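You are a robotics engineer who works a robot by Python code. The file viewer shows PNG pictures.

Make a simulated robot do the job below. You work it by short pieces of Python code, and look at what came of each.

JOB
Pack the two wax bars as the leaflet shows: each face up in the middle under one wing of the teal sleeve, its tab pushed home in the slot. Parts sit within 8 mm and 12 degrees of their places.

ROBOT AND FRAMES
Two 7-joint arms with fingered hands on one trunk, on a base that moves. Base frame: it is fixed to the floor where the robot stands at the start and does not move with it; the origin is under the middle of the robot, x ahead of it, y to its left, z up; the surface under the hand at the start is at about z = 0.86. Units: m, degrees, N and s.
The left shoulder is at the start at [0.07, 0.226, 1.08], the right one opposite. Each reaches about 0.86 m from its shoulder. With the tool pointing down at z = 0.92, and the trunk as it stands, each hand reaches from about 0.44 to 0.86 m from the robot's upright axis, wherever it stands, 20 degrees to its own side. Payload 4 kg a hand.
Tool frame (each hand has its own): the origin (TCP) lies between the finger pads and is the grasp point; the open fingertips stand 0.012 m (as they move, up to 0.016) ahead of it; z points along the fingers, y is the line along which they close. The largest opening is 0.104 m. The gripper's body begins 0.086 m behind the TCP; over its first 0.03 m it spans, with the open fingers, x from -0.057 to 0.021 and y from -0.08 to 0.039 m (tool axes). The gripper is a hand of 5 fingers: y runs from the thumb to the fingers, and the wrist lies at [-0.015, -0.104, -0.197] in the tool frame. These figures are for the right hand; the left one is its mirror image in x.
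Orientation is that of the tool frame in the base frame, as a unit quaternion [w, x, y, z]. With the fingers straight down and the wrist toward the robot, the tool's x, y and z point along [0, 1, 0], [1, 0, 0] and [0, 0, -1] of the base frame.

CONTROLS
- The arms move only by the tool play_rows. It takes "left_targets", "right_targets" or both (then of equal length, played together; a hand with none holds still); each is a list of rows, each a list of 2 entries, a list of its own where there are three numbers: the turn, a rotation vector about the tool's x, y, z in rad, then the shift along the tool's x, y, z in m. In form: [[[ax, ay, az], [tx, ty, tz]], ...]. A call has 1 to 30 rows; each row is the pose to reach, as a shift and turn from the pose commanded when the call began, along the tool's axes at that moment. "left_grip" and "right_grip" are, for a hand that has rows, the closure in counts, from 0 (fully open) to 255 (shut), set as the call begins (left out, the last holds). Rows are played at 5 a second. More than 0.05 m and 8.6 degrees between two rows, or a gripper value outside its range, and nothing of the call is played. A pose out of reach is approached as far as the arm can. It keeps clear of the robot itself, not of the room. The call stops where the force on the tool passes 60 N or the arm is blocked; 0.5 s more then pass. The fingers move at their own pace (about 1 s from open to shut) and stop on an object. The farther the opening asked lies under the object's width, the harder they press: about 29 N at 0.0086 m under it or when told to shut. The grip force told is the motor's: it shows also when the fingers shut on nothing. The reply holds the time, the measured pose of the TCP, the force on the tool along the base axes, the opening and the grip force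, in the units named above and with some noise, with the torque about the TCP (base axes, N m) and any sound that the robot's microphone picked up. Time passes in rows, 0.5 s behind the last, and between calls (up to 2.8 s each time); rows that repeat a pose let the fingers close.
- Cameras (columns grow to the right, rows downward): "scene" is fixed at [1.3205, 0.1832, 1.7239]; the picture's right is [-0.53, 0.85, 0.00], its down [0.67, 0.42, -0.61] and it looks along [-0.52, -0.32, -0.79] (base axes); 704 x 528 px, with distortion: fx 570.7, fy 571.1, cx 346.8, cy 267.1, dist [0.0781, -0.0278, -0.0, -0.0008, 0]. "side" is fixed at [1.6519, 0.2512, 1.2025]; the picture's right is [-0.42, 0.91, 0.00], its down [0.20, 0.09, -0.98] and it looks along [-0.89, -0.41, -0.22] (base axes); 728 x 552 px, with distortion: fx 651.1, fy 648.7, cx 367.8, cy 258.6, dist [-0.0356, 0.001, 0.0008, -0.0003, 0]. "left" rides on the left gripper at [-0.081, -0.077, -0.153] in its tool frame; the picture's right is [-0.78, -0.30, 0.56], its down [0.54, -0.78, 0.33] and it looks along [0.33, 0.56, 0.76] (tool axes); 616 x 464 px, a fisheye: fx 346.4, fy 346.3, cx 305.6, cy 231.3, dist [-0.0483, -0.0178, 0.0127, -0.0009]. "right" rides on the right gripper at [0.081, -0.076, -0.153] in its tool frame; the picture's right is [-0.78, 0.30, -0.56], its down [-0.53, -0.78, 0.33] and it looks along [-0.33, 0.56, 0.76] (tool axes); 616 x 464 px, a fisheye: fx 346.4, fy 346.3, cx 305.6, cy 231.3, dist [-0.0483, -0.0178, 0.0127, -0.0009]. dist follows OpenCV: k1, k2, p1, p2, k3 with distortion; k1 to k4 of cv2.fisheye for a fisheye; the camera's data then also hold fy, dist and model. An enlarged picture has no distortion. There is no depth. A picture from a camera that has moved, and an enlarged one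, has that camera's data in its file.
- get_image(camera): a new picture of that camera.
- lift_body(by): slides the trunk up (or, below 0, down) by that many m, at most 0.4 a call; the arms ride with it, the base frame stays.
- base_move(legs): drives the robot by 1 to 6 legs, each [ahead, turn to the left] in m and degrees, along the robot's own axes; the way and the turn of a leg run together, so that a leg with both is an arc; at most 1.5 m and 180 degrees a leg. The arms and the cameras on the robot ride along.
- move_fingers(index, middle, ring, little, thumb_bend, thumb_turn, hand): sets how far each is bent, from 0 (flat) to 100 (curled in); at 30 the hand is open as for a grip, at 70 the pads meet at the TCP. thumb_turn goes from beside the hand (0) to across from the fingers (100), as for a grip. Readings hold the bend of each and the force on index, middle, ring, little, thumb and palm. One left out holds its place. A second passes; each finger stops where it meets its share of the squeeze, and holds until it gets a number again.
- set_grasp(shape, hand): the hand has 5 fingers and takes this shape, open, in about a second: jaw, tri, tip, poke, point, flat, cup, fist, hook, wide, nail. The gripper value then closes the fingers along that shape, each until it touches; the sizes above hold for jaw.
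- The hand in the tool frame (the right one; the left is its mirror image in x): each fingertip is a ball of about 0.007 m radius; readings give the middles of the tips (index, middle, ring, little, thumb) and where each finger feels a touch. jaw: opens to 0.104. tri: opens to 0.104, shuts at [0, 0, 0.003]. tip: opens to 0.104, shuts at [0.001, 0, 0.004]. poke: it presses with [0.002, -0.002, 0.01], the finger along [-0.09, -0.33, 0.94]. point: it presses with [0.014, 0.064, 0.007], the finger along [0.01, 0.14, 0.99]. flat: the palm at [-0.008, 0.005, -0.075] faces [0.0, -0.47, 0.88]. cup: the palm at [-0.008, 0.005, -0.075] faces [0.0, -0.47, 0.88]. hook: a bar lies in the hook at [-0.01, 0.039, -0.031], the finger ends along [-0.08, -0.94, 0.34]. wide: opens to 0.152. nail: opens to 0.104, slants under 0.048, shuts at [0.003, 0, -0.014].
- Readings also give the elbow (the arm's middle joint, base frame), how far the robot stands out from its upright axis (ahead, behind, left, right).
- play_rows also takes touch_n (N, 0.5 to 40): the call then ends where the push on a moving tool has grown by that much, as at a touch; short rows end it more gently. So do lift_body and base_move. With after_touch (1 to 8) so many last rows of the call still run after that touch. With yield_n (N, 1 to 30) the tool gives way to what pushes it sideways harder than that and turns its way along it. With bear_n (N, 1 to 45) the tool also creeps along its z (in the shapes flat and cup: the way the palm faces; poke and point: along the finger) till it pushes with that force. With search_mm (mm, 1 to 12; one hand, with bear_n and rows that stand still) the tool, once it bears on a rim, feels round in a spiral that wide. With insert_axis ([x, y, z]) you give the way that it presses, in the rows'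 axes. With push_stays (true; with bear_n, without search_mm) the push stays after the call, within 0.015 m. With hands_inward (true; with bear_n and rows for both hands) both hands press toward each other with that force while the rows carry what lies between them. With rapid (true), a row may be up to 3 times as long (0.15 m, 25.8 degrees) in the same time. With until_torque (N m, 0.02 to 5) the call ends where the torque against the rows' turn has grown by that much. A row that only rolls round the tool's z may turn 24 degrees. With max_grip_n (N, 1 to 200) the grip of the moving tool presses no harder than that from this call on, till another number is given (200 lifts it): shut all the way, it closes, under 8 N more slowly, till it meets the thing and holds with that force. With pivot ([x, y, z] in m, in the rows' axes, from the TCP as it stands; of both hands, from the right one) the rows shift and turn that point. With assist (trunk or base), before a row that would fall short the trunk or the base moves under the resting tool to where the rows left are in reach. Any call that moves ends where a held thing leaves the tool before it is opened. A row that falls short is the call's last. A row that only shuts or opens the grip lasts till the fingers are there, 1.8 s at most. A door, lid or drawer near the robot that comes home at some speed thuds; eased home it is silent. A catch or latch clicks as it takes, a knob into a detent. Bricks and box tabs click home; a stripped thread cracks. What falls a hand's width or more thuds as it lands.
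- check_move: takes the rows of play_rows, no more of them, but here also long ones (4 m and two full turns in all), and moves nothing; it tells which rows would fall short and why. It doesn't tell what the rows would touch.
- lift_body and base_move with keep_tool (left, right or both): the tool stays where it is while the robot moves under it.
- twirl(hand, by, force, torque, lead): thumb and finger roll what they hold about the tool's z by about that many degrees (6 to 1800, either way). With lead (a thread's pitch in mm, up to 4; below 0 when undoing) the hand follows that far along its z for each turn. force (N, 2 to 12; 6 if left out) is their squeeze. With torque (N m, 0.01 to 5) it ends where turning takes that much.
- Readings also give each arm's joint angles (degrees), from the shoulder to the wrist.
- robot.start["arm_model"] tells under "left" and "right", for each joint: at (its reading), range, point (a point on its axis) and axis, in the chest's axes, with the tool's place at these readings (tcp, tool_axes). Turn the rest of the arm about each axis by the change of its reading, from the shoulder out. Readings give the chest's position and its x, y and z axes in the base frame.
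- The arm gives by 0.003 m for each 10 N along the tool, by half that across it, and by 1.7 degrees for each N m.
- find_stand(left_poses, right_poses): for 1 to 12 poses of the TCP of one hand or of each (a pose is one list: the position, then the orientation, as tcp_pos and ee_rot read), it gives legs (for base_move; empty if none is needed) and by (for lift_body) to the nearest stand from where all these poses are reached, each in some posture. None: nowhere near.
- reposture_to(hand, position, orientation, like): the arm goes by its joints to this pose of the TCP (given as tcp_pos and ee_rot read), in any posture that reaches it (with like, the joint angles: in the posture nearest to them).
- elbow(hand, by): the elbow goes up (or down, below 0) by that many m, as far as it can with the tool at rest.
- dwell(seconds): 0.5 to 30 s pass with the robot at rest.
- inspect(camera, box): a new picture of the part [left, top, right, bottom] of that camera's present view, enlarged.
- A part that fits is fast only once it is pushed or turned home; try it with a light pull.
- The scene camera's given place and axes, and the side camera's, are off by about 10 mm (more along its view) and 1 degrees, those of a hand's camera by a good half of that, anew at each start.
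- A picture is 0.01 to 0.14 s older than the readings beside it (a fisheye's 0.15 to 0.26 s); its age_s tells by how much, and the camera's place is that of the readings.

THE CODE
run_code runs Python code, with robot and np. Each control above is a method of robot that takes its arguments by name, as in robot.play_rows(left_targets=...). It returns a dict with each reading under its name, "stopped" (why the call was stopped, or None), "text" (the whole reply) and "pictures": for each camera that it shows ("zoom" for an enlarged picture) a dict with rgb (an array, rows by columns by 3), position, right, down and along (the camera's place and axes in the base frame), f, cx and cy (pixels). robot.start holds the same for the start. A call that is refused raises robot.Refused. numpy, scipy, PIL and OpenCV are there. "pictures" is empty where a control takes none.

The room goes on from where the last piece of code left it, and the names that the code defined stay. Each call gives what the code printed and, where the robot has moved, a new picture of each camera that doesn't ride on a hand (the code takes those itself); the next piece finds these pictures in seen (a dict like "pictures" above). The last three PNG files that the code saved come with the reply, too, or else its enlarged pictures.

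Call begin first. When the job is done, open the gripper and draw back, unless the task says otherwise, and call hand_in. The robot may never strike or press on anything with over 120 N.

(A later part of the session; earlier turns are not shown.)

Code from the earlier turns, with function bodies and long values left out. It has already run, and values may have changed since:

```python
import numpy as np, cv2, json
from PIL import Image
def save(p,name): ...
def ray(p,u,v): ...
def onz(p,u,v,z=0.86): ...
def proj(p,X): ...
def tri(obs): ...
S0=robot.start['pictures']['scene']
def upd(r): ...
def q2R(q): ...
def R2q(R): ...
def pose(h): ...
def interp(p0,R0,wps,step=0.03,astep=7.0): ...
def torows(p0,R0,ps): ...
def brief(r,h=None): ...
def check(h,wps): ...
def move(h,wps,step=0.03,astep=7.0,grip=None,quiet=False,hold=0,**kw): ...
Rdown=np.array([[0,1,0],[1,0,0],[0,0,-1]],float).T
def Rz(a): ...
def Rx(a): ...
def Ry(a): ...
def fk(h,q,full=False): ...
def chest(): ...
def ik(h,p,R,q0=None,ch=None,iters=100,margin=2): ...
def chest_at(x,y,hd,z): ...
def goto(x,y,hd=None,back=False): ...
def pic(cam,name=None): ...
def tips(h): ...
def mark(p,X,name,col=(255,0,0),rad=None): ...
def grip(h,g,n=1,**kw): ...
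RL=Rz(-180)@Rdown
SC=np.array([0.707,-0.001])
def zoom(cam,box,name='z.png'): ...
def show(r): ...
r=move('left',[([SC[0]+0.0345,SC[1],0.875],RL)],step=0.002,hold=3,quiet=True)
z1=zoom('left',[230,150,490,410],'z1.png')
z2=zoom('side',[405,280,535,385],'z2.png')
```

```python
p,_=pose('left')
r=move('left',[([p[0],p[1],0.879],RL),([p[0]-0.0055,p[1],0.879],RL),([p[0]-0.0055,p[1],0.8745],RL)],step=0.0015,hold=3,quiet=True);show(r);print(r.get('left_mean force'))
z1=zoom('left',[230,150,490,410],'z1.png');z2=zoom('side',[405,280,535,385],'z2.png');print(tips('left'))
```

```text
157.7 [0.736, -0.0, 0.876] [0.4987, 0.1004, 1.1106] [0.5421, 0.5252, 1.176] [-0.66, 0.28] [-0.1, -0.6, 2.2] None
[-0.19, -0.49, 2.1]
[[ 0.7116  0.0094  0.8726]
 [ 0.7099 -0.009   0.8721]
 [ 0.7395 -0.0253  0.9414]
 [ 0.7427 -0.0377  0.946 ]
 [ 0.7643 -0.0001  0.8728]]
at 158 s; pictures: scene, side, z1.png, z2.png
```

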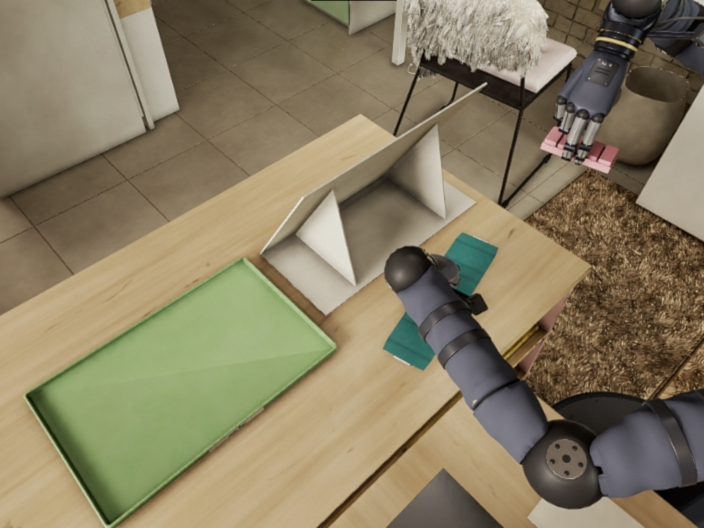

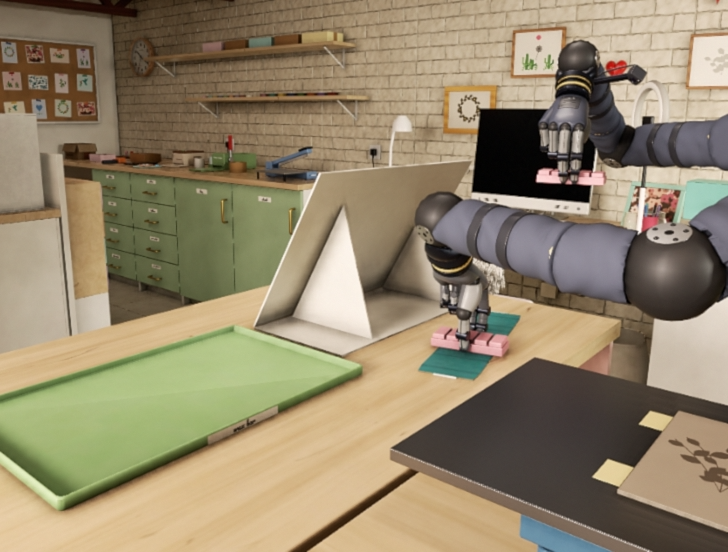

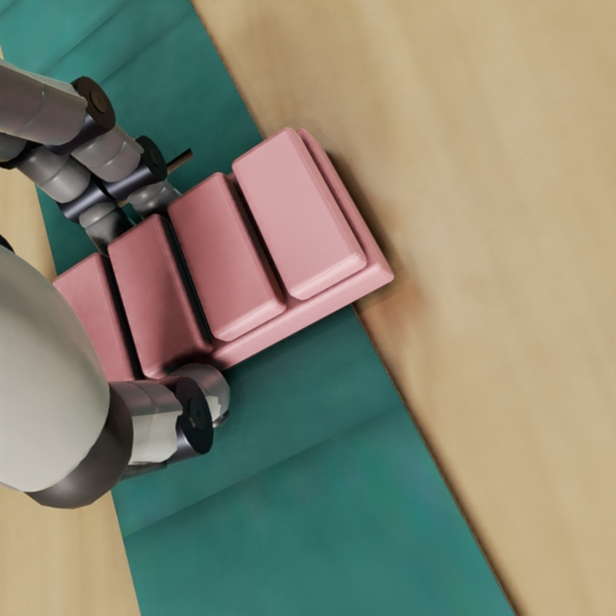

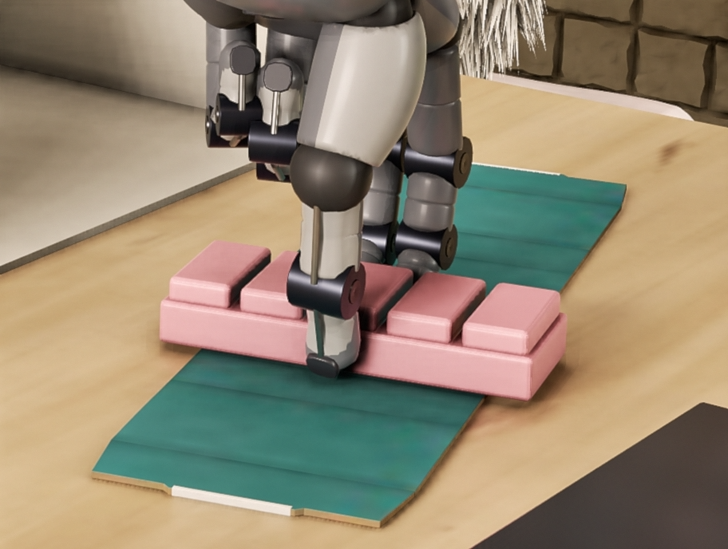

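```python
r=grip('left',112,n=2);show(r)
p,_=pose('left')
r=move('left',[([p[0],p[1],0.92],RL)],step=0.008,quiet=True)
r=move('left',[([0.86,0.03,1.0],RL),([0.98,0.0,1.02],RL)],step=0.025,quiet=True);show(r);print(r['left_elbow'])
z1=zoom('scene',[375,225,505,375],'z1.png');z2=zoom('side',[405,280,535,385],'z2.png')
```

```text
159.6 [0.7366, -0.0, 0.874] [0.4989, 0.1006, 1.1108] [0.5423, 0.5247, 1.1751] [-0.66, 0.28] [1.0, -0.4, 2.2] None
164.2 [0.9804, -0.0007, 1.0181] [0.4991, 0.1, 1.1105] [0.5426, 0.5239, 1.1726] [-0.66, 0.28] [0.8, 1.2, 0.5] None
[1.0256, 0.2791, 1.1349]
at 164 s; pictures: scene, side, z1.png, z2.png
```

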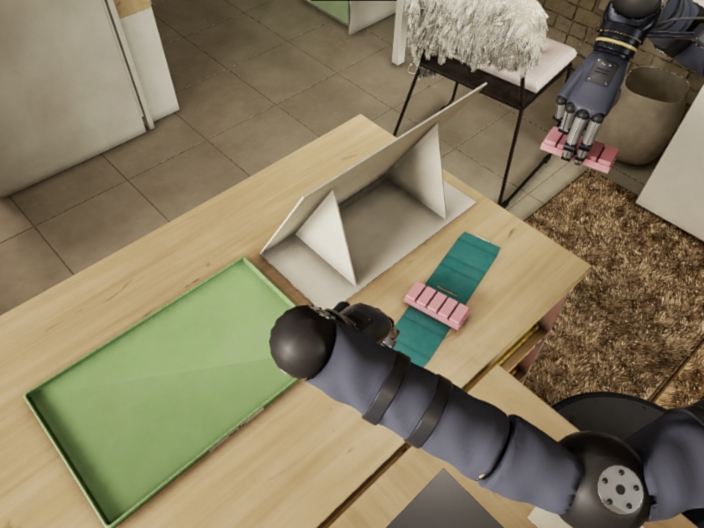

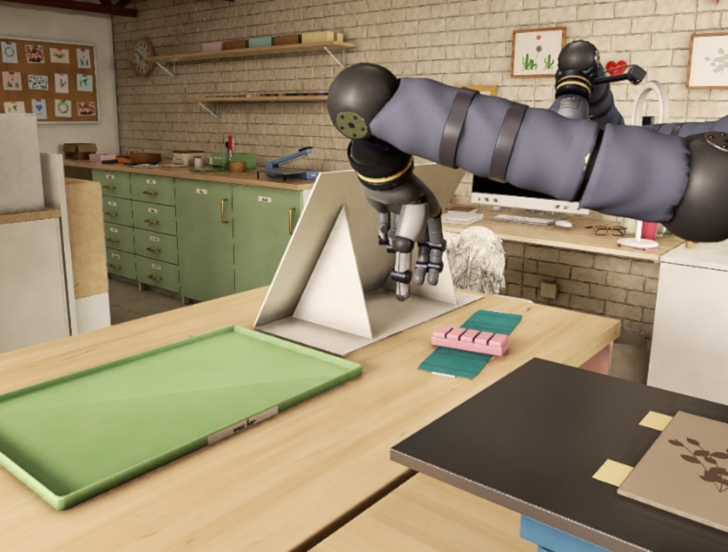

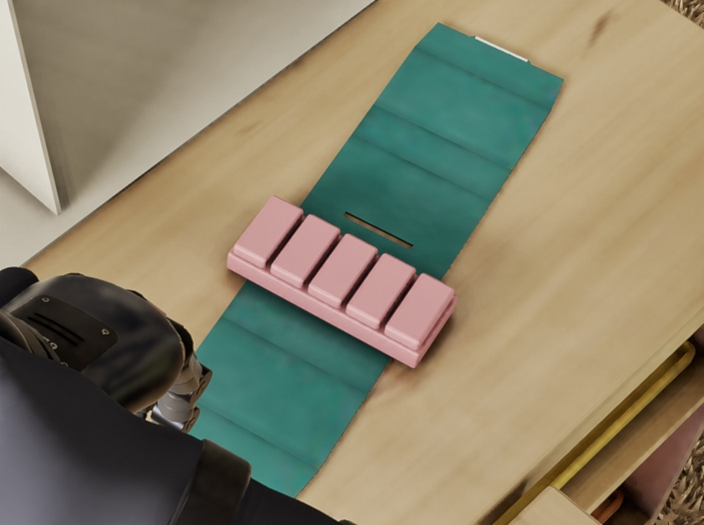

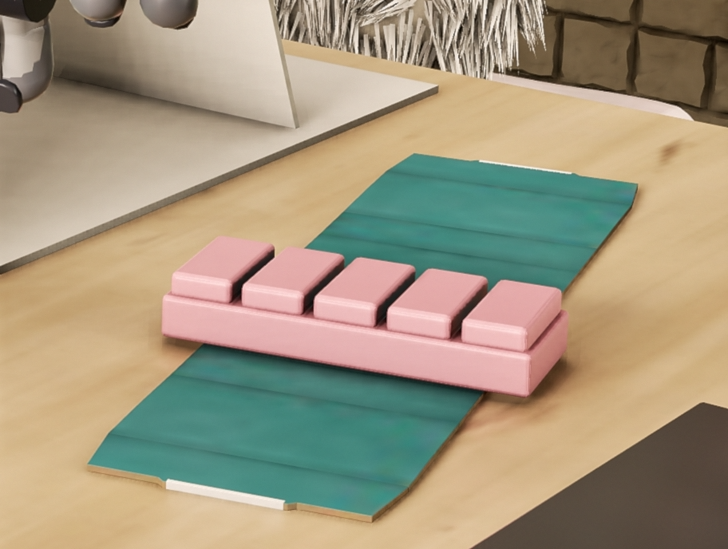

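```python
for n,uv in dict(nearR=(438,23),nearL=(563,80),s1R=(345,213),s1L=(412,245),n1R=(352,133),n1L=(492,199),f2R=(222,317),f2L=(368,394),barR=(228,268),barL=(415,367)).items(): print(n,onz(z1,*uv,0.862))
for n,uv in dict(nearR=(413,154),nearL=(638,184),farR=(88,464),farL=(373,516),barR=(163,335),barL=(527,397)).items(): print(n,onz(z2,*uv,0.862))
SC=np.array([0.7005,0.002]); RR=Rz(-1.0)@Rdown
wp=[([0.60,0.06,1.02],RR),([SC[0]-0.0345,SC[1],0.93],RR)]
c=check('right',wp)
if 'every row' in c['text']: r=move('right',wp,step=0.015,astep=4)
print(r['right_elbow'],r['right_joint angles'])
z3=zoom('side',[405,250,555,385],'z3.png');pic('right','r.png')
```

```text
nearR [ 0.5562 -0.0192  0.862 ]
nearL [0.5576 0.0578 0.862 ]
s1R [ 0.7046 -0.0041  0.862 ]
s1L [0.7044 0.0349 0.862 ]
n1R [ 0.6541 -0.0251  0.862 ]
n1L [0.6546 0.0581 0.862 ]
f2R [ 0.7967 -0.0279  0.862 ]
f2L [0.798  0.0553 0.862 ]
barR [ 0.7685 -0.0398  0.862 ]
barL [0.7714 0.0684 0.862 ]
nearR [ 0.5562 -0.0332  0.862 ]
nearL [0.5582 0.0441 0.862 ]
farR [ 0.8642 -0.037   0.862 ]
farL [0.8664 0.0407 0.862 ]
barR [ 0.7628 -0.0516  0.862 ]
barL [0.7678 0.0565 0.862 ]
every row is in reach
right fingertips at the last pose, as now bent (base frame): [[0.691, 0.011, 0.914], [0.691, -0.006, 0.914], [0.662, -0.022, 0.983], [0.661, -0.034, 0.989], [0.638, 0.003, 0.915]]
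t=168.5 stopped=None
 right pos [0.6659, 0.0024, 0.9287] q [0.001, 0.714, 0.7, -0.001] F [0.3, -0.9, -0.4] w 0.0361 gf 9.9 ff [4.2, 4.4, 0.0, 0.0, 8.6, 0.1]
 right joints allow a turn about the tool's z of: [200.0, -110.0]
[0.2815, 0.1076, 1.0524] [68.0, 21.7, -68.0, 88.6, 80.5, -67.0, -19.4]
at 168 s; pictures: scene, side, z3.png, r.png
```

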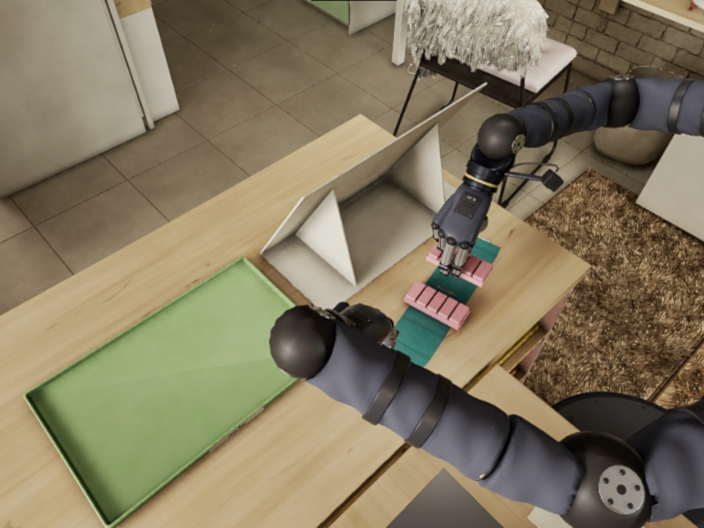

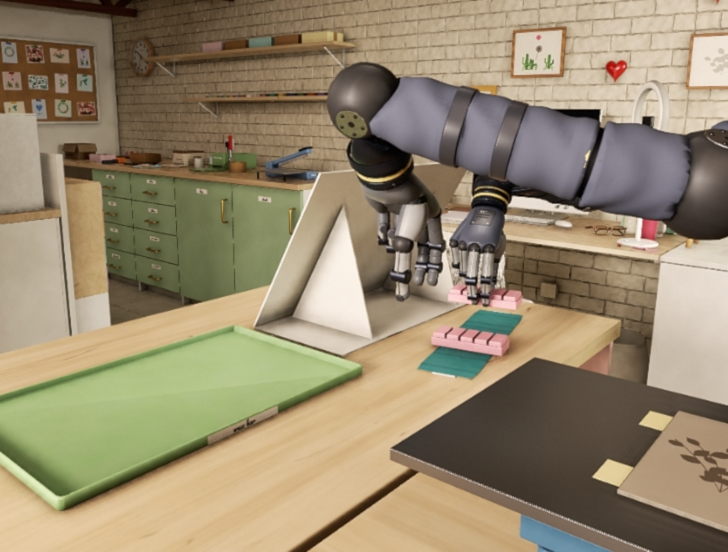

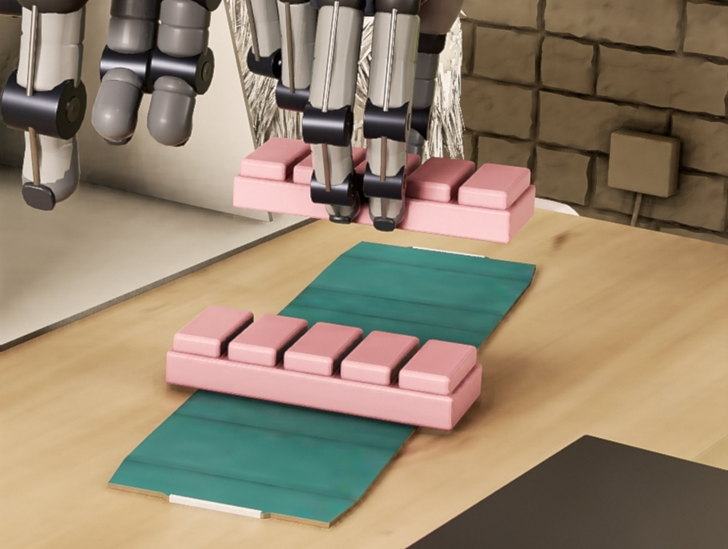

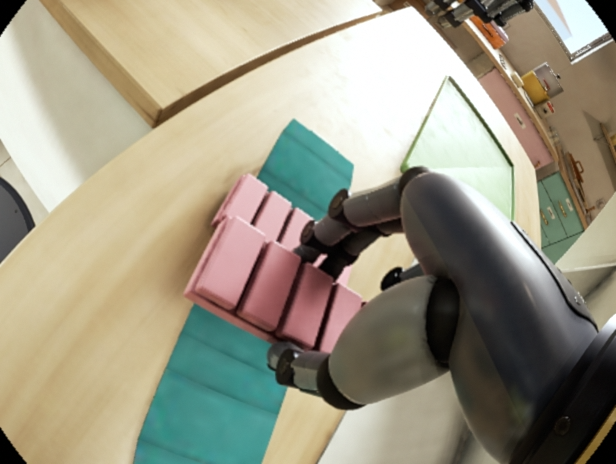

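```python
r=move('right',[([SC[0]-0.0345,SC[1],0.895],RR),([SC[0]-0.0345,SC[1],0.878],RR)],step=0.004,hold=3,quiet=True);brief(r,'right');print(r.get('right_mean force'));print(tips('right'))
z1=zoom('right',[130,150,390,410],'z1.png');z2=zoom('side',[405,280,535,385],'z2.png');z3=zoom('scene',[385,225,515,355],'z3.png')
```

```text
t=171.9 stopped=None
 right pos [0.6659, 0.0028, 0.8778] q [-0.002, 0.715, 0.699, 0.0] F [-0.8, 0.8, -0.2] w 0.0359 gf 10.5 ff [4.2, 4.9, 0.1, 0.0, 8.9, 0.0]
 right joints allow a turn about the tool's z of: [200.0, -100.0]
[-0.56, -0.41, -0.01]
[[ 0.691   0.0107  0.8734]
 [ 0.6908 -0.0067  0.8737]
 [ 0.6614 -0.0227  0.9428]
 [ 0.6599 -0.0345  0.9484]
 [ 0.6379  0.0035  0.8753]]
at 172 s; pictures: scene, side, z1.png, z2.png, z3.png
```

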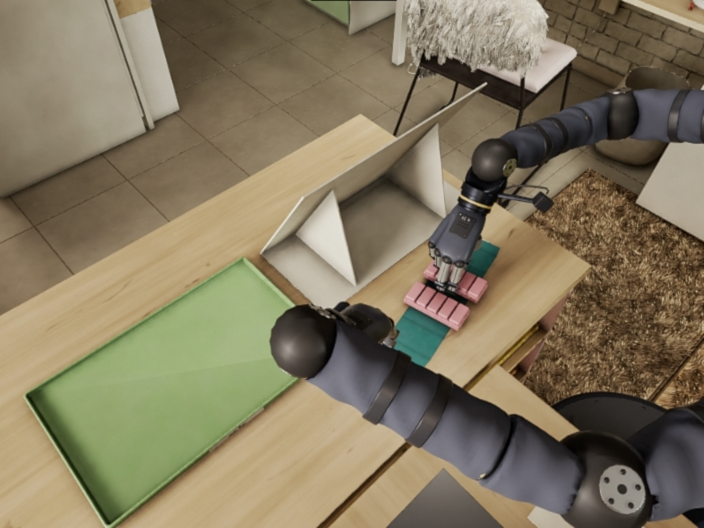

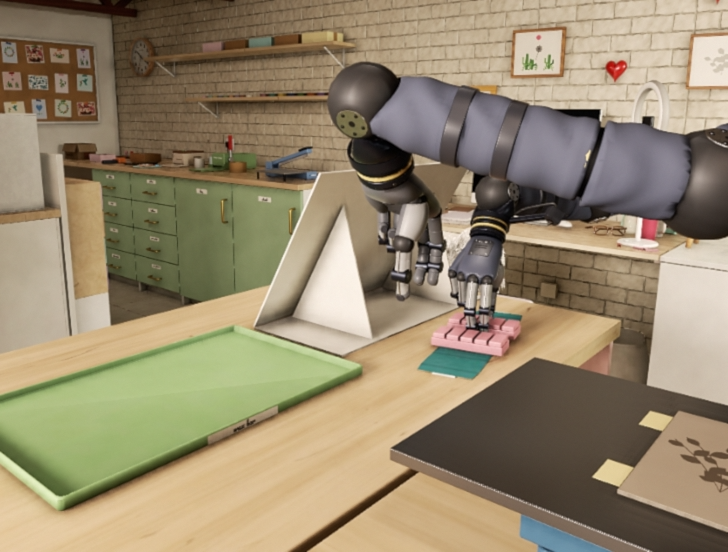

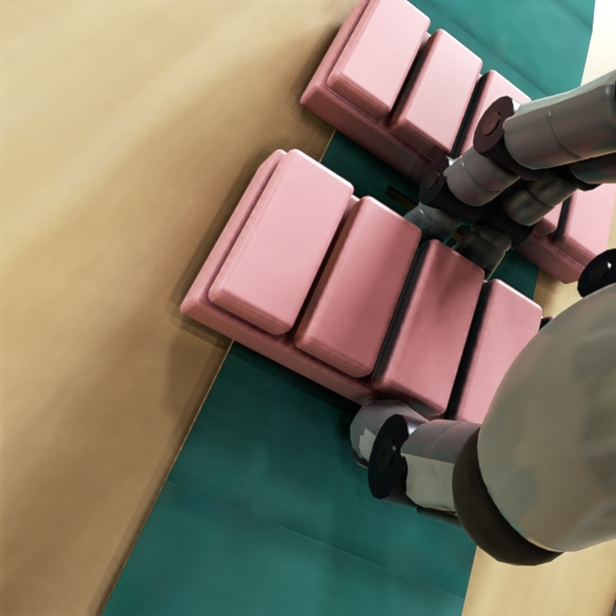

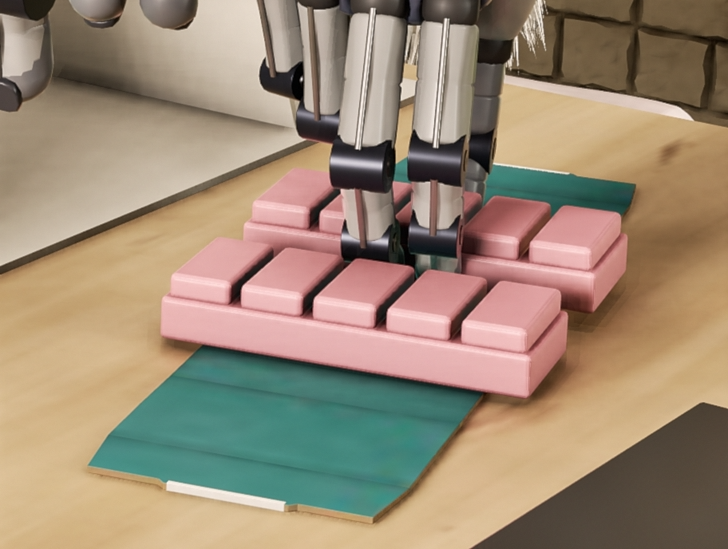

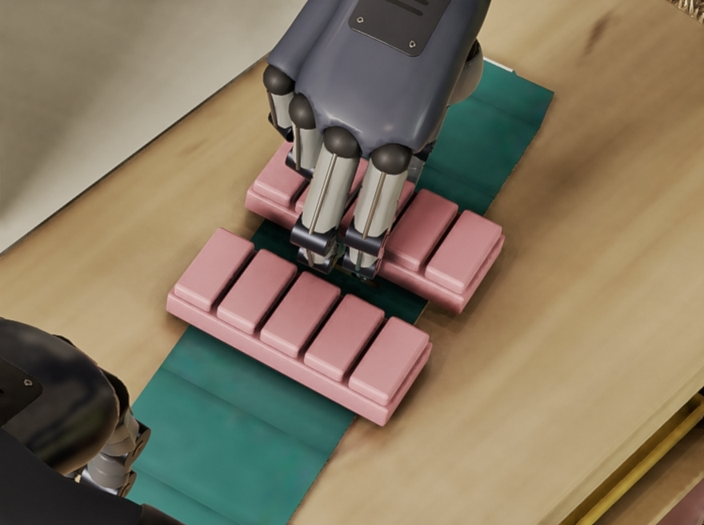

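```python
pp=dict(b2_botL=((459,314),(594,311)),b2_topL=((462,297),(594,273)),b2_topR=((247,190),(244,222)),b2_topLback=((504,235),(627,233)),
 b1_botL=((384,426),(527,398)),b1_topL=((386,409),(528,355)),b1_topR=((168,295),(162,297)),b1_botR=((167,310),(162,336)),b1_topLback=((432,345),(567,312)),nearL=((553,92),(636,184)),f2R=((160,365),(174,375)))
for k,(a,b) in pp.items():
    X,e=tri([(z3,*a),(z2,*b)]);print(k,X,e[0].round(4))
for n,uv in dict(b2corner=(180,310),b2edge=(355,402),n2L=(168,481),n2R=(463,600),edge=(103,616),b1corner=(300,104)).items(): print(n,onz(z1,*uv,0.863))
```

```text
b2_botL [0.7077 0.0674 0.8689] 0.0056
b2_topL [0.7066 0.0664 0.8801] 0.0054
b2_topR [ 0.7044 -0.0411  0.8801] 0.0049
b2_topLback [0.6654 0.0679 0.8801] 0.006
b1_botL [0.7762 0.0639 0.8654] 0.0054
b1_topL [0.7756 0.0631 0.8776] 0.005
b1_topR [ 0.7734 -0.0439  0.8778] 0.0044
b1_botR [ 0.7731 -0.0436  0.8659] 0.0045
b1_topLback [0.7349 0.0653 0.8771] 0.0056
nearL [0.5606 0.0506 0.8632] 0.0066
f2R [ 0.7998 -0.0316  0.8652] 0.0037
b2corner [0.6369 0.0596 0.863 ]
b2edge [0.6355 0.0075 0.863 ]
n2L [0.6024 0.0441 0.863 ]
n2R [ 0.6017 -0.0414  0.863 ]
edge [0.5763 0.0442 0.863 ]
b1corner [0.707  0.0575 0.863 ]
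at 172 s; pictures: none, as the robot has not moved
```

```python
p,_=pose('right')
r=move('right',[([p[0]-0.0025,p[1]-0.0012,p[2]],RR),([p[0]-0.0025,p[1]-0.0012,0.876],RR)],step=0.001,hold=3,quiet=True);brief(r,'right');print(r.get('right_mean force'))
r=grip('right',140,n=3);brief(r,'right');print(tips('right'))
z3=zoom('scene',[385,225,515,355],'z3.png');z2=zoom('side',[405,280,535,385],'z2.png')
```

```text
t=173.7 stopped=None
 right pos [0.6634, 0.0011, 0.8768] q [0.001, 0.711, 0.703, -0.001] F [-0.6, 0.1, -0.3] w 0.0366 gf 10.2 ff [4.1, 4.9, 0.0, 0.0, 8.9, 0.1]
 right joints allow a turn about the tool's z of: [200.0, -100.0]
[-0.07, 0.33, -1.02]
t=175.1 stopped=None
 right pos [0.6633, 0.0011, 0.8772] q [0.001, 0.712, 0.702, -0.001] F [-0.9, 0.1, 0.7] w 0.0459 gf 0.0 ff [0.0, 0.3, 0.0, 0.0, 0.1, 0.0]
 right joints allow a turn about the tool's z of: [200.0, -100.0]
[[ 0.6937  0.0097  0.8735]
 [ 0.6928 -0.0083  0.8731]
 [ 0.6588 -0.0241  0.9424]
 [ 0.6574 -0.0358  0.948 ]
 [ 0.6305  0.0018  0.8738]]
at 175 s; pictures: scene, side, z3.png, z2.png
```

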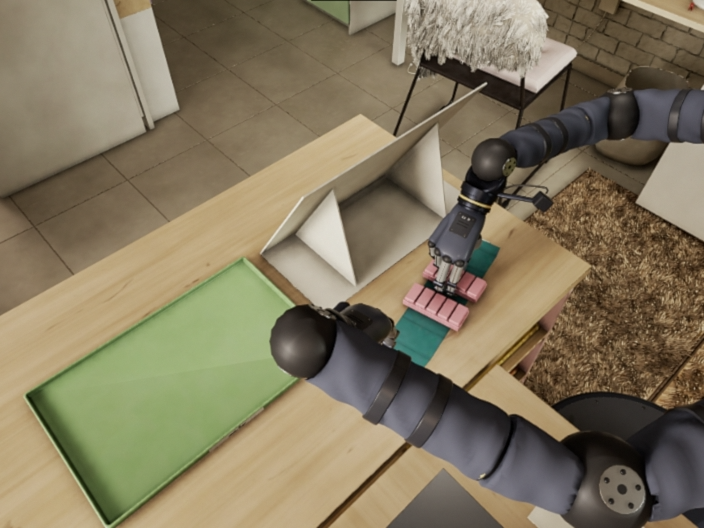

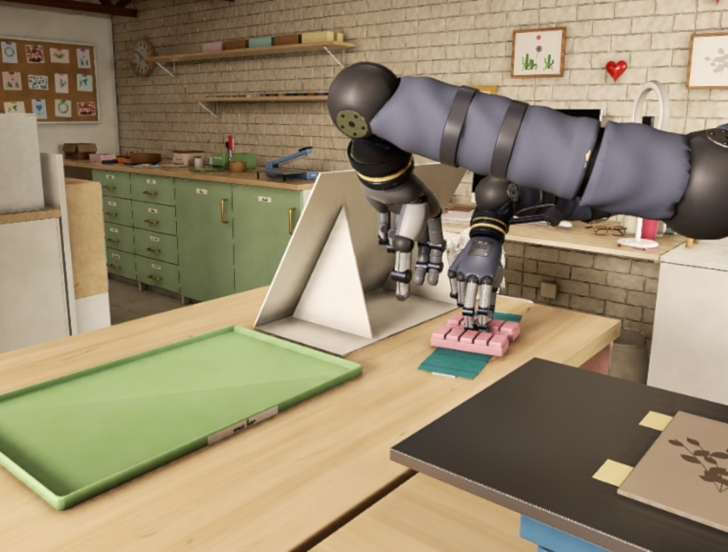

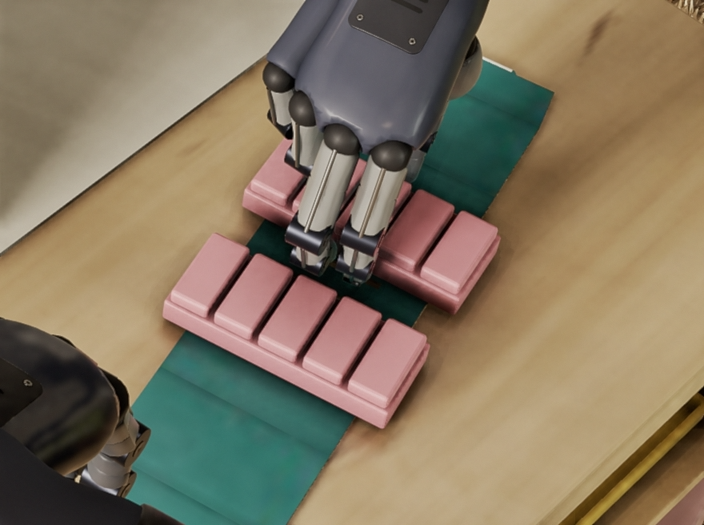

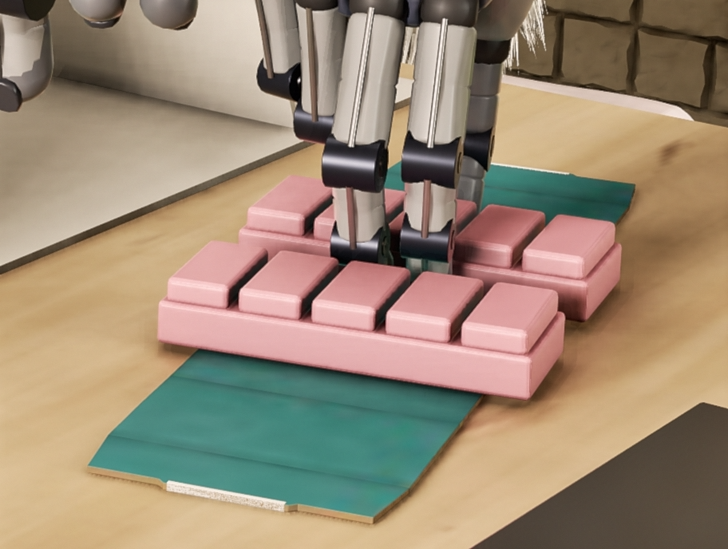

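```python
p,_=pose('right')
r=move('right',[([p[0],p[1],0.91],RR)],step=0.005,quiet=True)
r=move('right',[([0.62,0.03,0.97],RR)],step=0.02,quiet=True);brief(r,'right')
r=move('left',[([1.0,0.08,1.10],RL)],step=0.025,quiet=True);brief(r,'left');print(r['left_elbow'])
z3=zoom('scene',[375,225,515,375],'z3.png');z2=zoom('side',[405,280,535,385],'z2.png');PR=pic('right','r.png')
```

```text
t=178.4 stopped=None
 right pos [0.6189, 0.0284, 0.9713] q [0.0, 0.715, 0.7, 0.003] F [0.2, 0.5, -0.8] w 0.0466 gf 0.0 ff [0.0, 0.1, 0.0, 0.0, 0.0, 0.1]
 right joints allow a turn about the tool's z of: [180.0, -150.0]
t=179.9 stopped=None
 left pos [1.0004, 0.0809, 1.0996] q [0.002, -0.706, 0.708, -0.002] F [-0.2, 1.2, 1.0] w 0.0577 gf 0.0 ff [0.1, 0.0, 0.0, 0.0, 0.0, 0.0]
 left joints allow a turn about the tool's z of: [50.0, -260.0]
[1.0737, 0.3488, 1.1575]
at 180 s; pictures: scene, side, z3.png, z2.png, r.png
```

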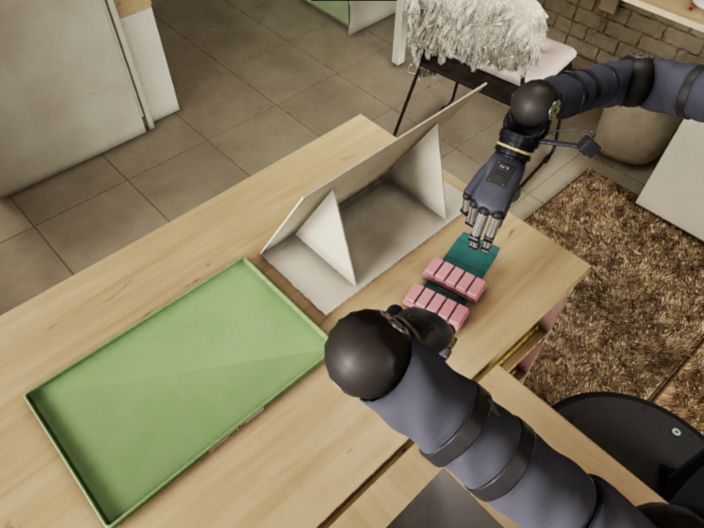

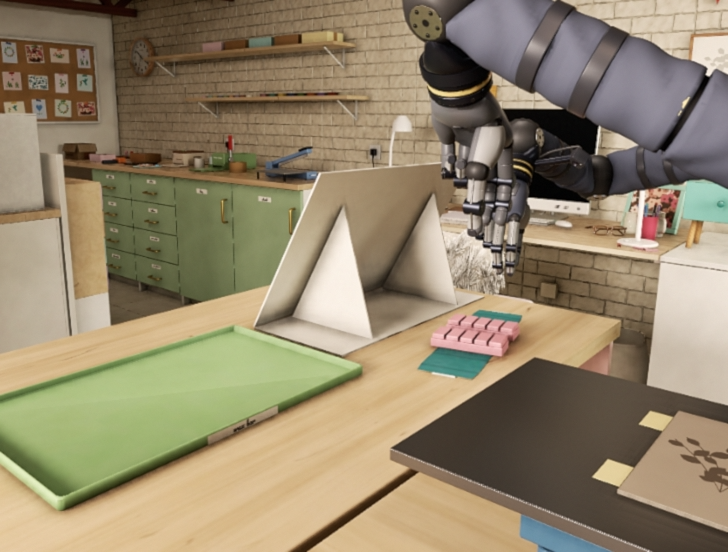

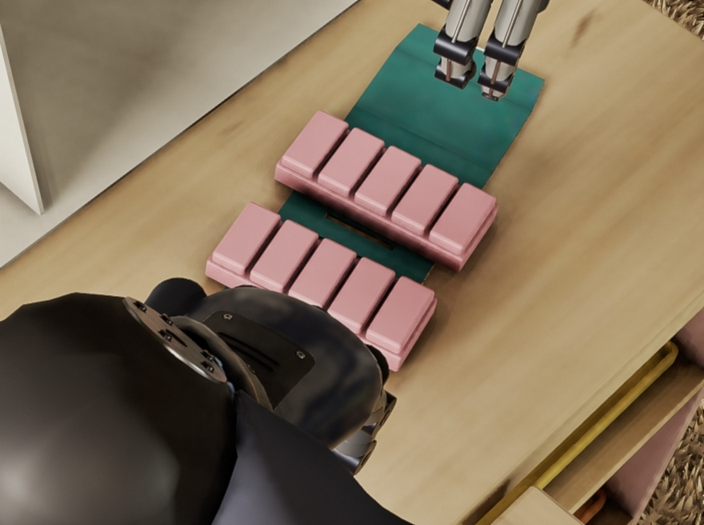

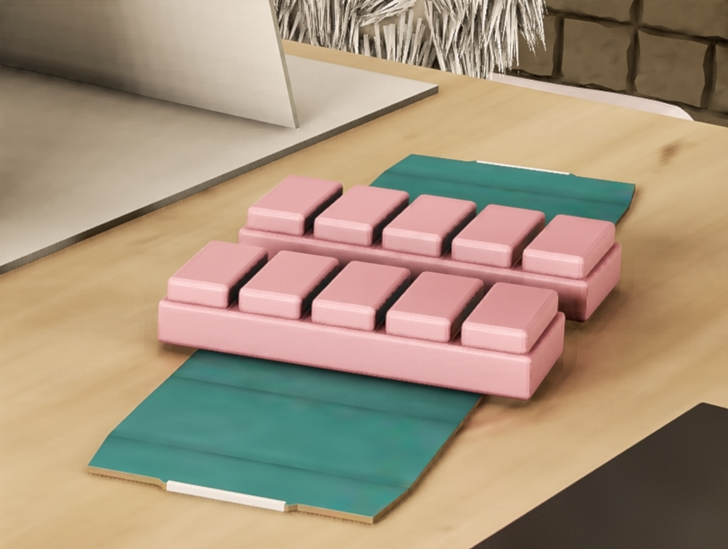

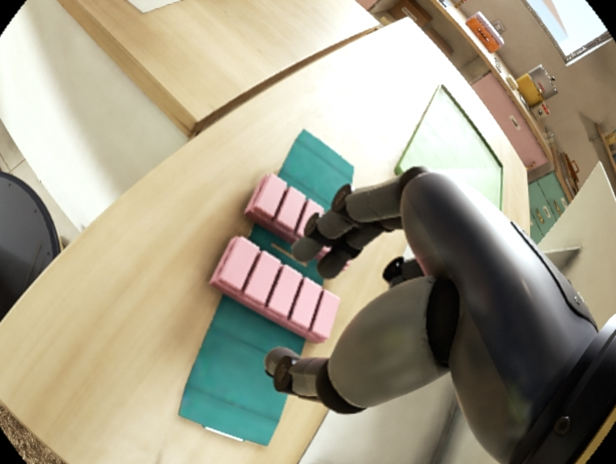

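```python
VIEWS=[]
def box_for(cam,X,margin=12,square=True):
    p=pic(cam); uv=proj(p,X); lo=uv.min(0)-margin; hi=uv.max(0)+margin
    Hh,Ww=p['rgb'].shape[:2]
    lo=np.clip(lo,0,[Ww-20,Hh-20]);hi=np.clip(hi,20,[Ww,Hh])
    return [lo[0],lo[1],hi[0],hi[1]]
def zoom_at(cam,X,name=None,margin=12): return zoom(cam,box_for(cam,X,margin),name)
SLB=np.array([[0.54,-0.045,0.862],[0.54,0.05,0.862],[0.865,-0.05,0.862],[0.865,0.045,0.862]])
def grab(h,name=None):
    upd(robot.dwell(seconds=0.5))
    p=zoom_at(h,SLB,name); p['tips']=tips(h); VIEWS.append(p); return p
grab('right','z1.png')
zs=zoom_at('side',np.vstack([tips('right')[[0,1,4]],tips('right')[[0,1,4]]+[0,0,0.02]]),None,20);zs['tips']=tips('right')
zc=zoom_at('scene',tips('right')[[0,1,4]],None,20);zc['tips']=tips('right');FIX=[zs,zc]
for p,R in [([0.66,0.04,0.99],Rz(-35)@Rdown),([0.70,0.03,1.0],Rz(-80)@Rdown),([0.58,0.10,0.93],Rz(-50)@Rdown),([0.60,0.06,1.03],Ry(-15)@Rz(5)@Rdown)]:
    c=robot.check_move(right_targets=torows(*pose('right'),[(np.array(p),R)]))
    if 'every row' in c['text']:
        r=move('right',[(p,R)],quiet=True,step=0.025,astep=6); print(r['stopped'],r['right_tcp_pos'],r['right_elbow']); grab('right')
    else: print(c['text'])
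ims=[cv2.resize(np.asarray(v['rgb']).astype(np.uint8),(410,410)) for v in VIEWS]
while len(ims)<6: ims.append(np.zeros_like(ims[0]))
Image.fromarray(np.vstack([np.hstack(ims[:3]),np.hstack(ims[3:6])])).save('m.png')
```

```text
None [0.6602, 0.0397, 0.9877] [0.2694, 0.0991, 1.0848]
None [0.6998, 0.0326, 1.0006] [0.3649, 0.0894, 1.1192]
None [0.5786, 0.0998, 0.9298] [0.1918, 0.1248, 1.0777]
None [0.6015, 0.059, 1.0283] [0.1677, 0.1396, 1.1122]
at 190 s; pictures: scene, side, z1.png, m.png
```

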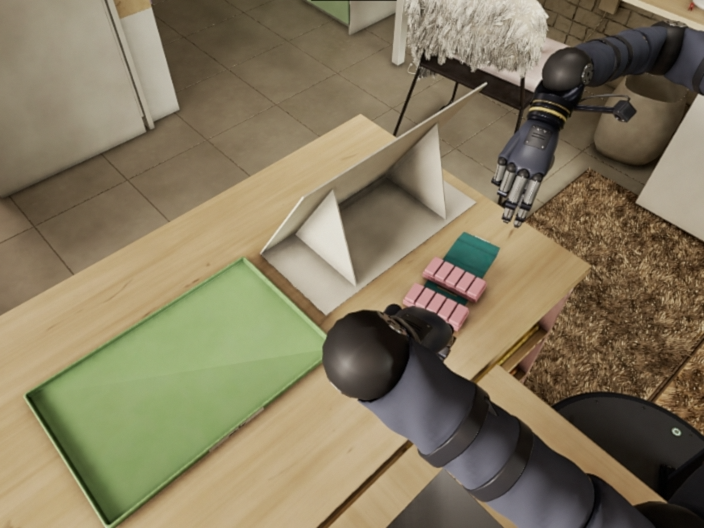

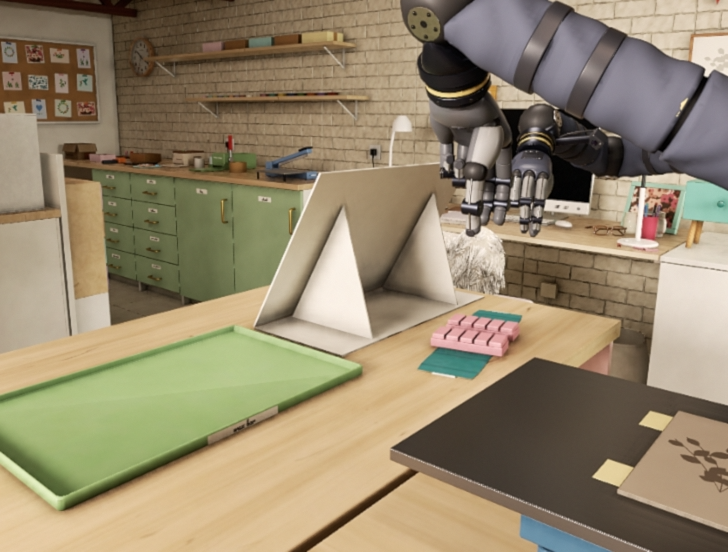

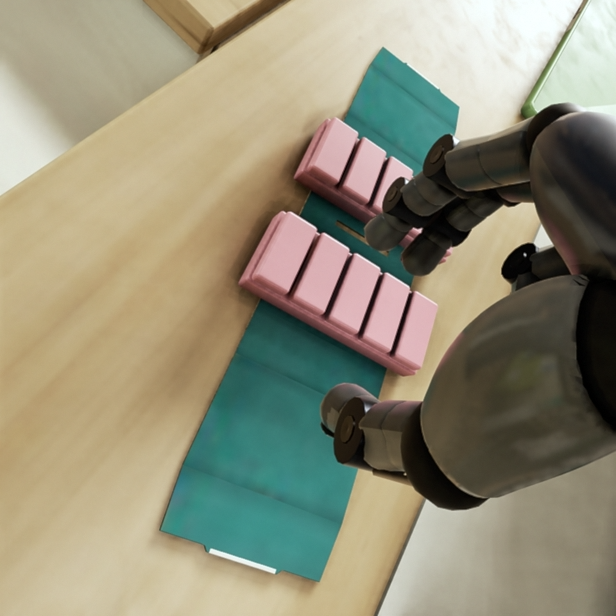

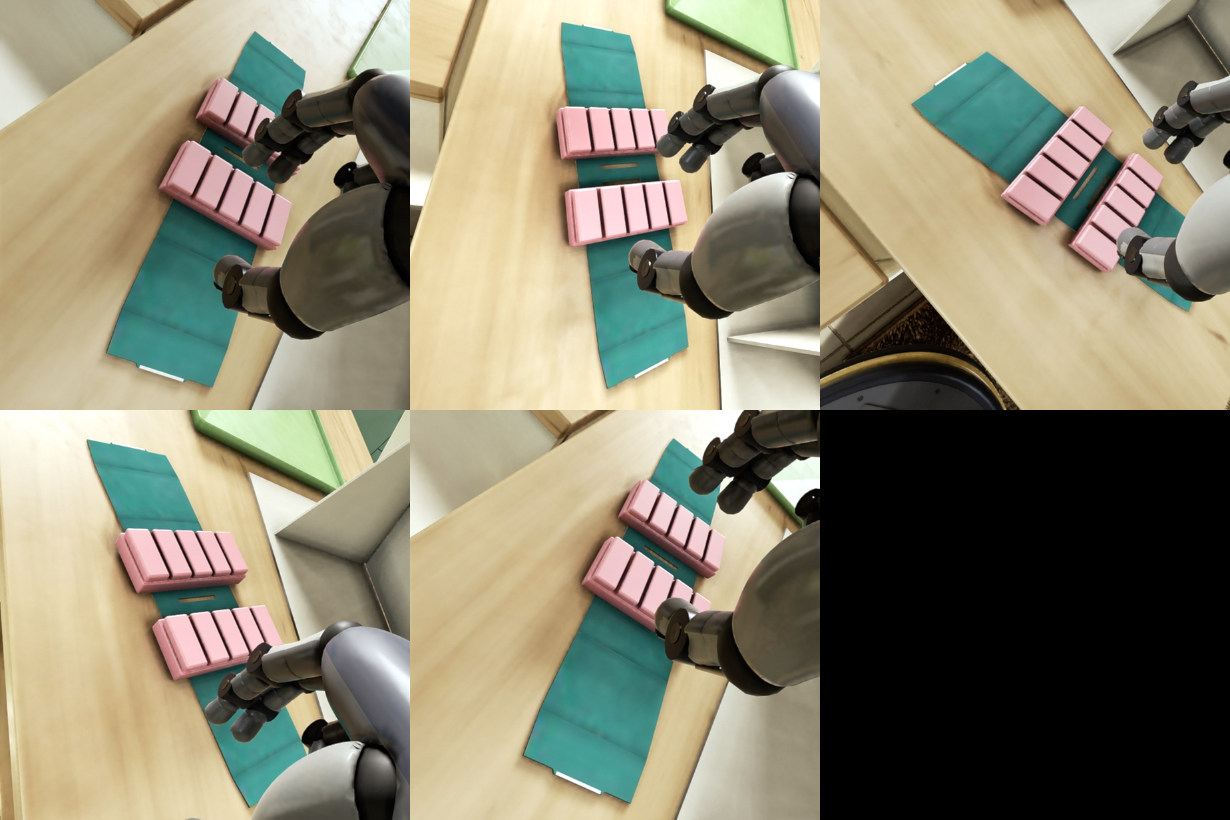

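```python
r=move('right',[([0.47,0.12,1.05],Rz(-10)@Rdown)],quiet=True)
n0=len(VIEWS)
for p,R in [([0.82,0.05,1.02],Ry(15)@Rz(-185)@Rdown),([0.79,0.03,0.97],Rz(-180)@Rdown),([0.75,0.04,0.99],Rz(-145)@Rdown),([0.71,0.03,1.0],Rz(-100)@Rdown),([0.83,0.09,0.93],Rz(-130)@Rdown)]:
    c=robot.check_move(left_targets=torows(*pose('left'),[(np.array(p),R)]))
    if 'every row' in c['text']:
        r=move('left',[(p,R)],quiet=True,step=0.025,astep=6); print(r['stopped'],r['left_tcp_pos'],r['left_elbow']); grab('left')
    else: print(c['text'])
def montage(vs,name,sz=410,n=3):
    ims=[cv2.resize(np.asarray(v['rgb'] if isinstance(v,dict) else v).astype(np.uint8),(sz,sz),interpolation=cv2.INTER_AREA) for v in vs]
    while len(ims)%n: ims.append(np.zeros_like(ims[0]))
    Image.fromarray(np.vstack([np.hstack(ims[i:i+n]) for i in range(0,len(ims),n)])).save(name)
montage(VIEWS[n0:],'m.png')
r=move('left',[([0.90,0.14,0.95],Rz(-100)@Rdown)],quiet=True);print(r['left_elbow'],r['stopped'])
```

```text
None [0.8172, 0.0511, 1.02] [1.0463, 0.3166, 1.0936]
None [0.7897, 0.0265, 0.9716] [1.0253, 0.2893, 1.0926]
None [0.7508, 0.0425, 0.9901] [1.0457, 0.3161, 1.1082]
None [0.7096, 0.0298, 0.9995] [1.0108, 0.2711, 1.113]
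None [0.8292, 0.0895, 0.9315] [1.0918, 0.4103, 1.1111]
[1.1022, 0.4547, 1.1295] stopped in row 5 (left hand): the arm was blocked (forearm on something outside); the commanded pose is now the measured one
at 205 s; hardest press of base, trunk or arm so far: 56 N; pictures: scene, side, m.png
```

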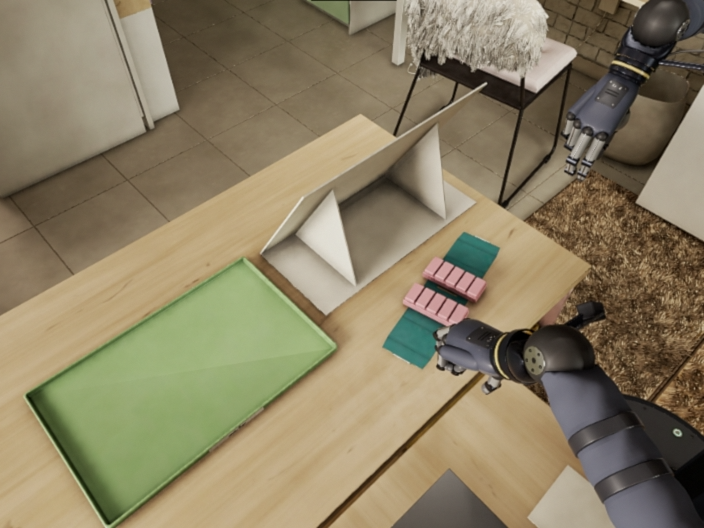

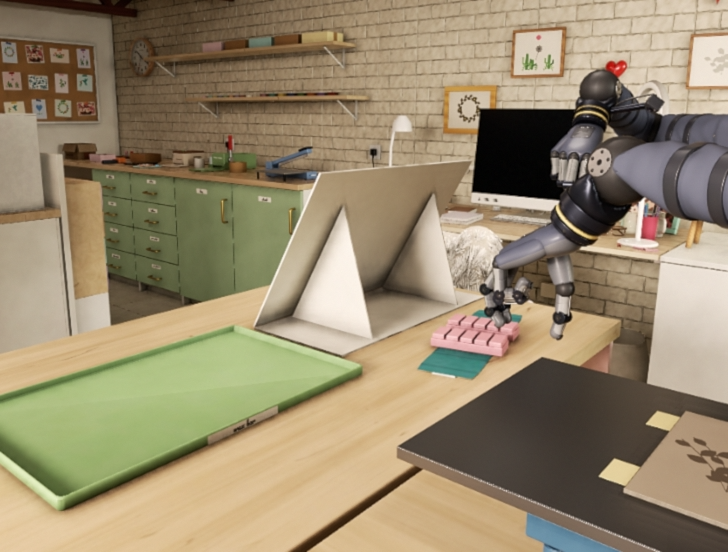

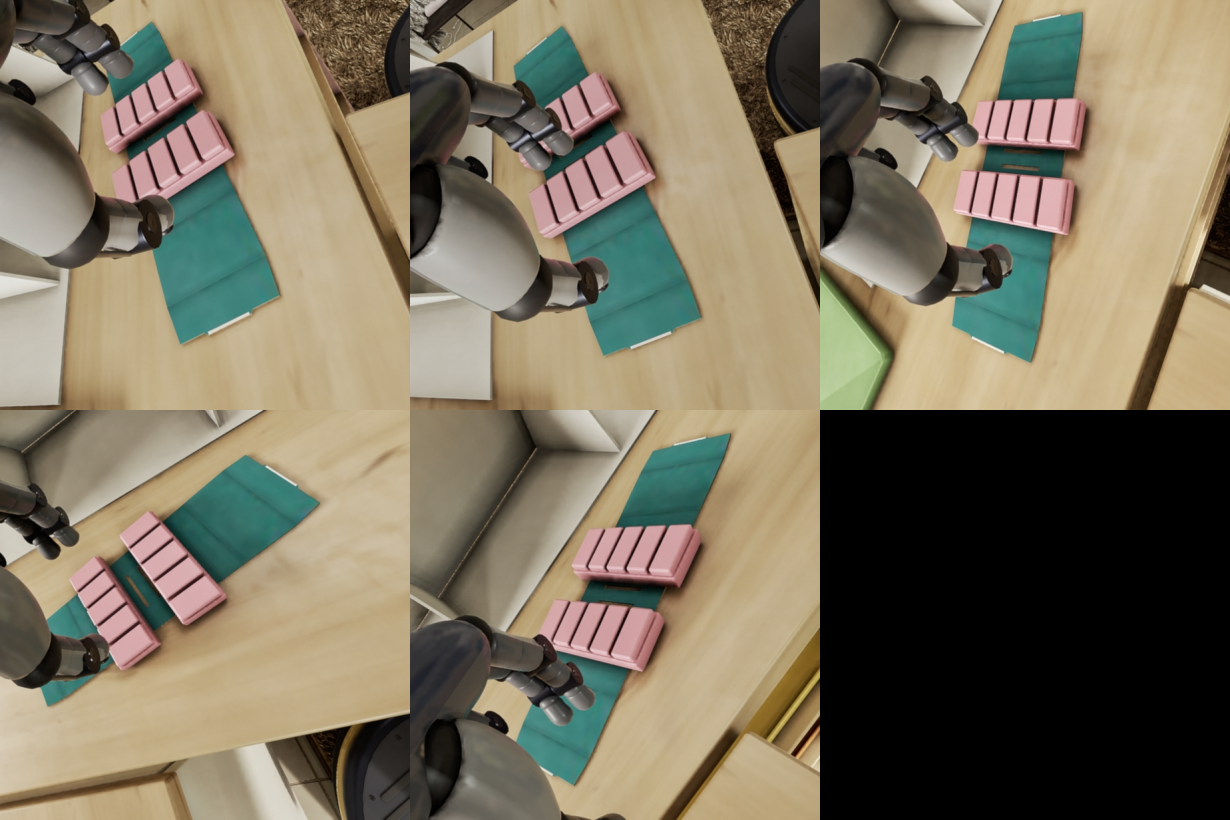

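```python
brief(r)
r=move('left',[([0.83,0.09,0.945],Rz(-125)@Rdown),([0.80,0.05,1.0],Rz(-140)@Rdown)],step=0.015,astep=4);print(r['left_elbow'],r['robot x, y, heading'])
S1=seen['scene']
print(onz(S0,443,468,0.97),onz(S1,451,468,0.97))
PR=pic('right','r.png')
```

```text
t=205.0 stopped=stopped in row 5 (left hand): the arm was blocked (forearm on something outside); the commanded pose is now the measured one
 left pos [0.8695, 0.1099, 0.9545] q [0.0, 0.988, -0.154, -0.003] F [-0.6, 0.5, 0.1] w 0.0577 gf 0.1 ff [0.0, 0.1, 0.1, 0.0, 0.0, 0.0]
 right pos [0.466, 0.1188, 1.0613] q [-0.003, 0.771, 0.637, -0.001] F [0.2, -0.5, -0.3] w 0.0466 gf 0.1 ff [0.1, 0.0, 0.0, 0.0, 0.0, 0.0]
 left joints allow a turn about the tool's z of: [200.0, -130.0] | the left forearm leant on something, up to 65 N | hardest press of base, trunk or arm so far: 56 N | stops so far: 1 | stopped in row 5 (left hand): the arm was blocked (forearm on something outside); the commanded pose is now the measured one
t=207.5 stopped=None
 left pos [0.7994, 0.0501, 1.009] q [0.0, 0.906, -0.422, 0.001] F [-0.1, 0.0, 0.2] w 0.0577 gf 0.1 ff [0.1, 0.0, 0.0, 0.0, 0.1, 0.0]
 left joints allow a turn about the tool's z of: [160.0, -170.0] | hardest press of base, trunk or arm so far: 56 N | stops so far: 1
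[1.0709, 0.3498, 1.1184] [0.5457, 0.5241, -80.9]
[1.0407 0.1554 0.97  ] [1.0351 0.1641 0.97  ]
at 207 s; hardest press of base, trunk or arm so far: 56 N; pictures: scene, side, r.png
```

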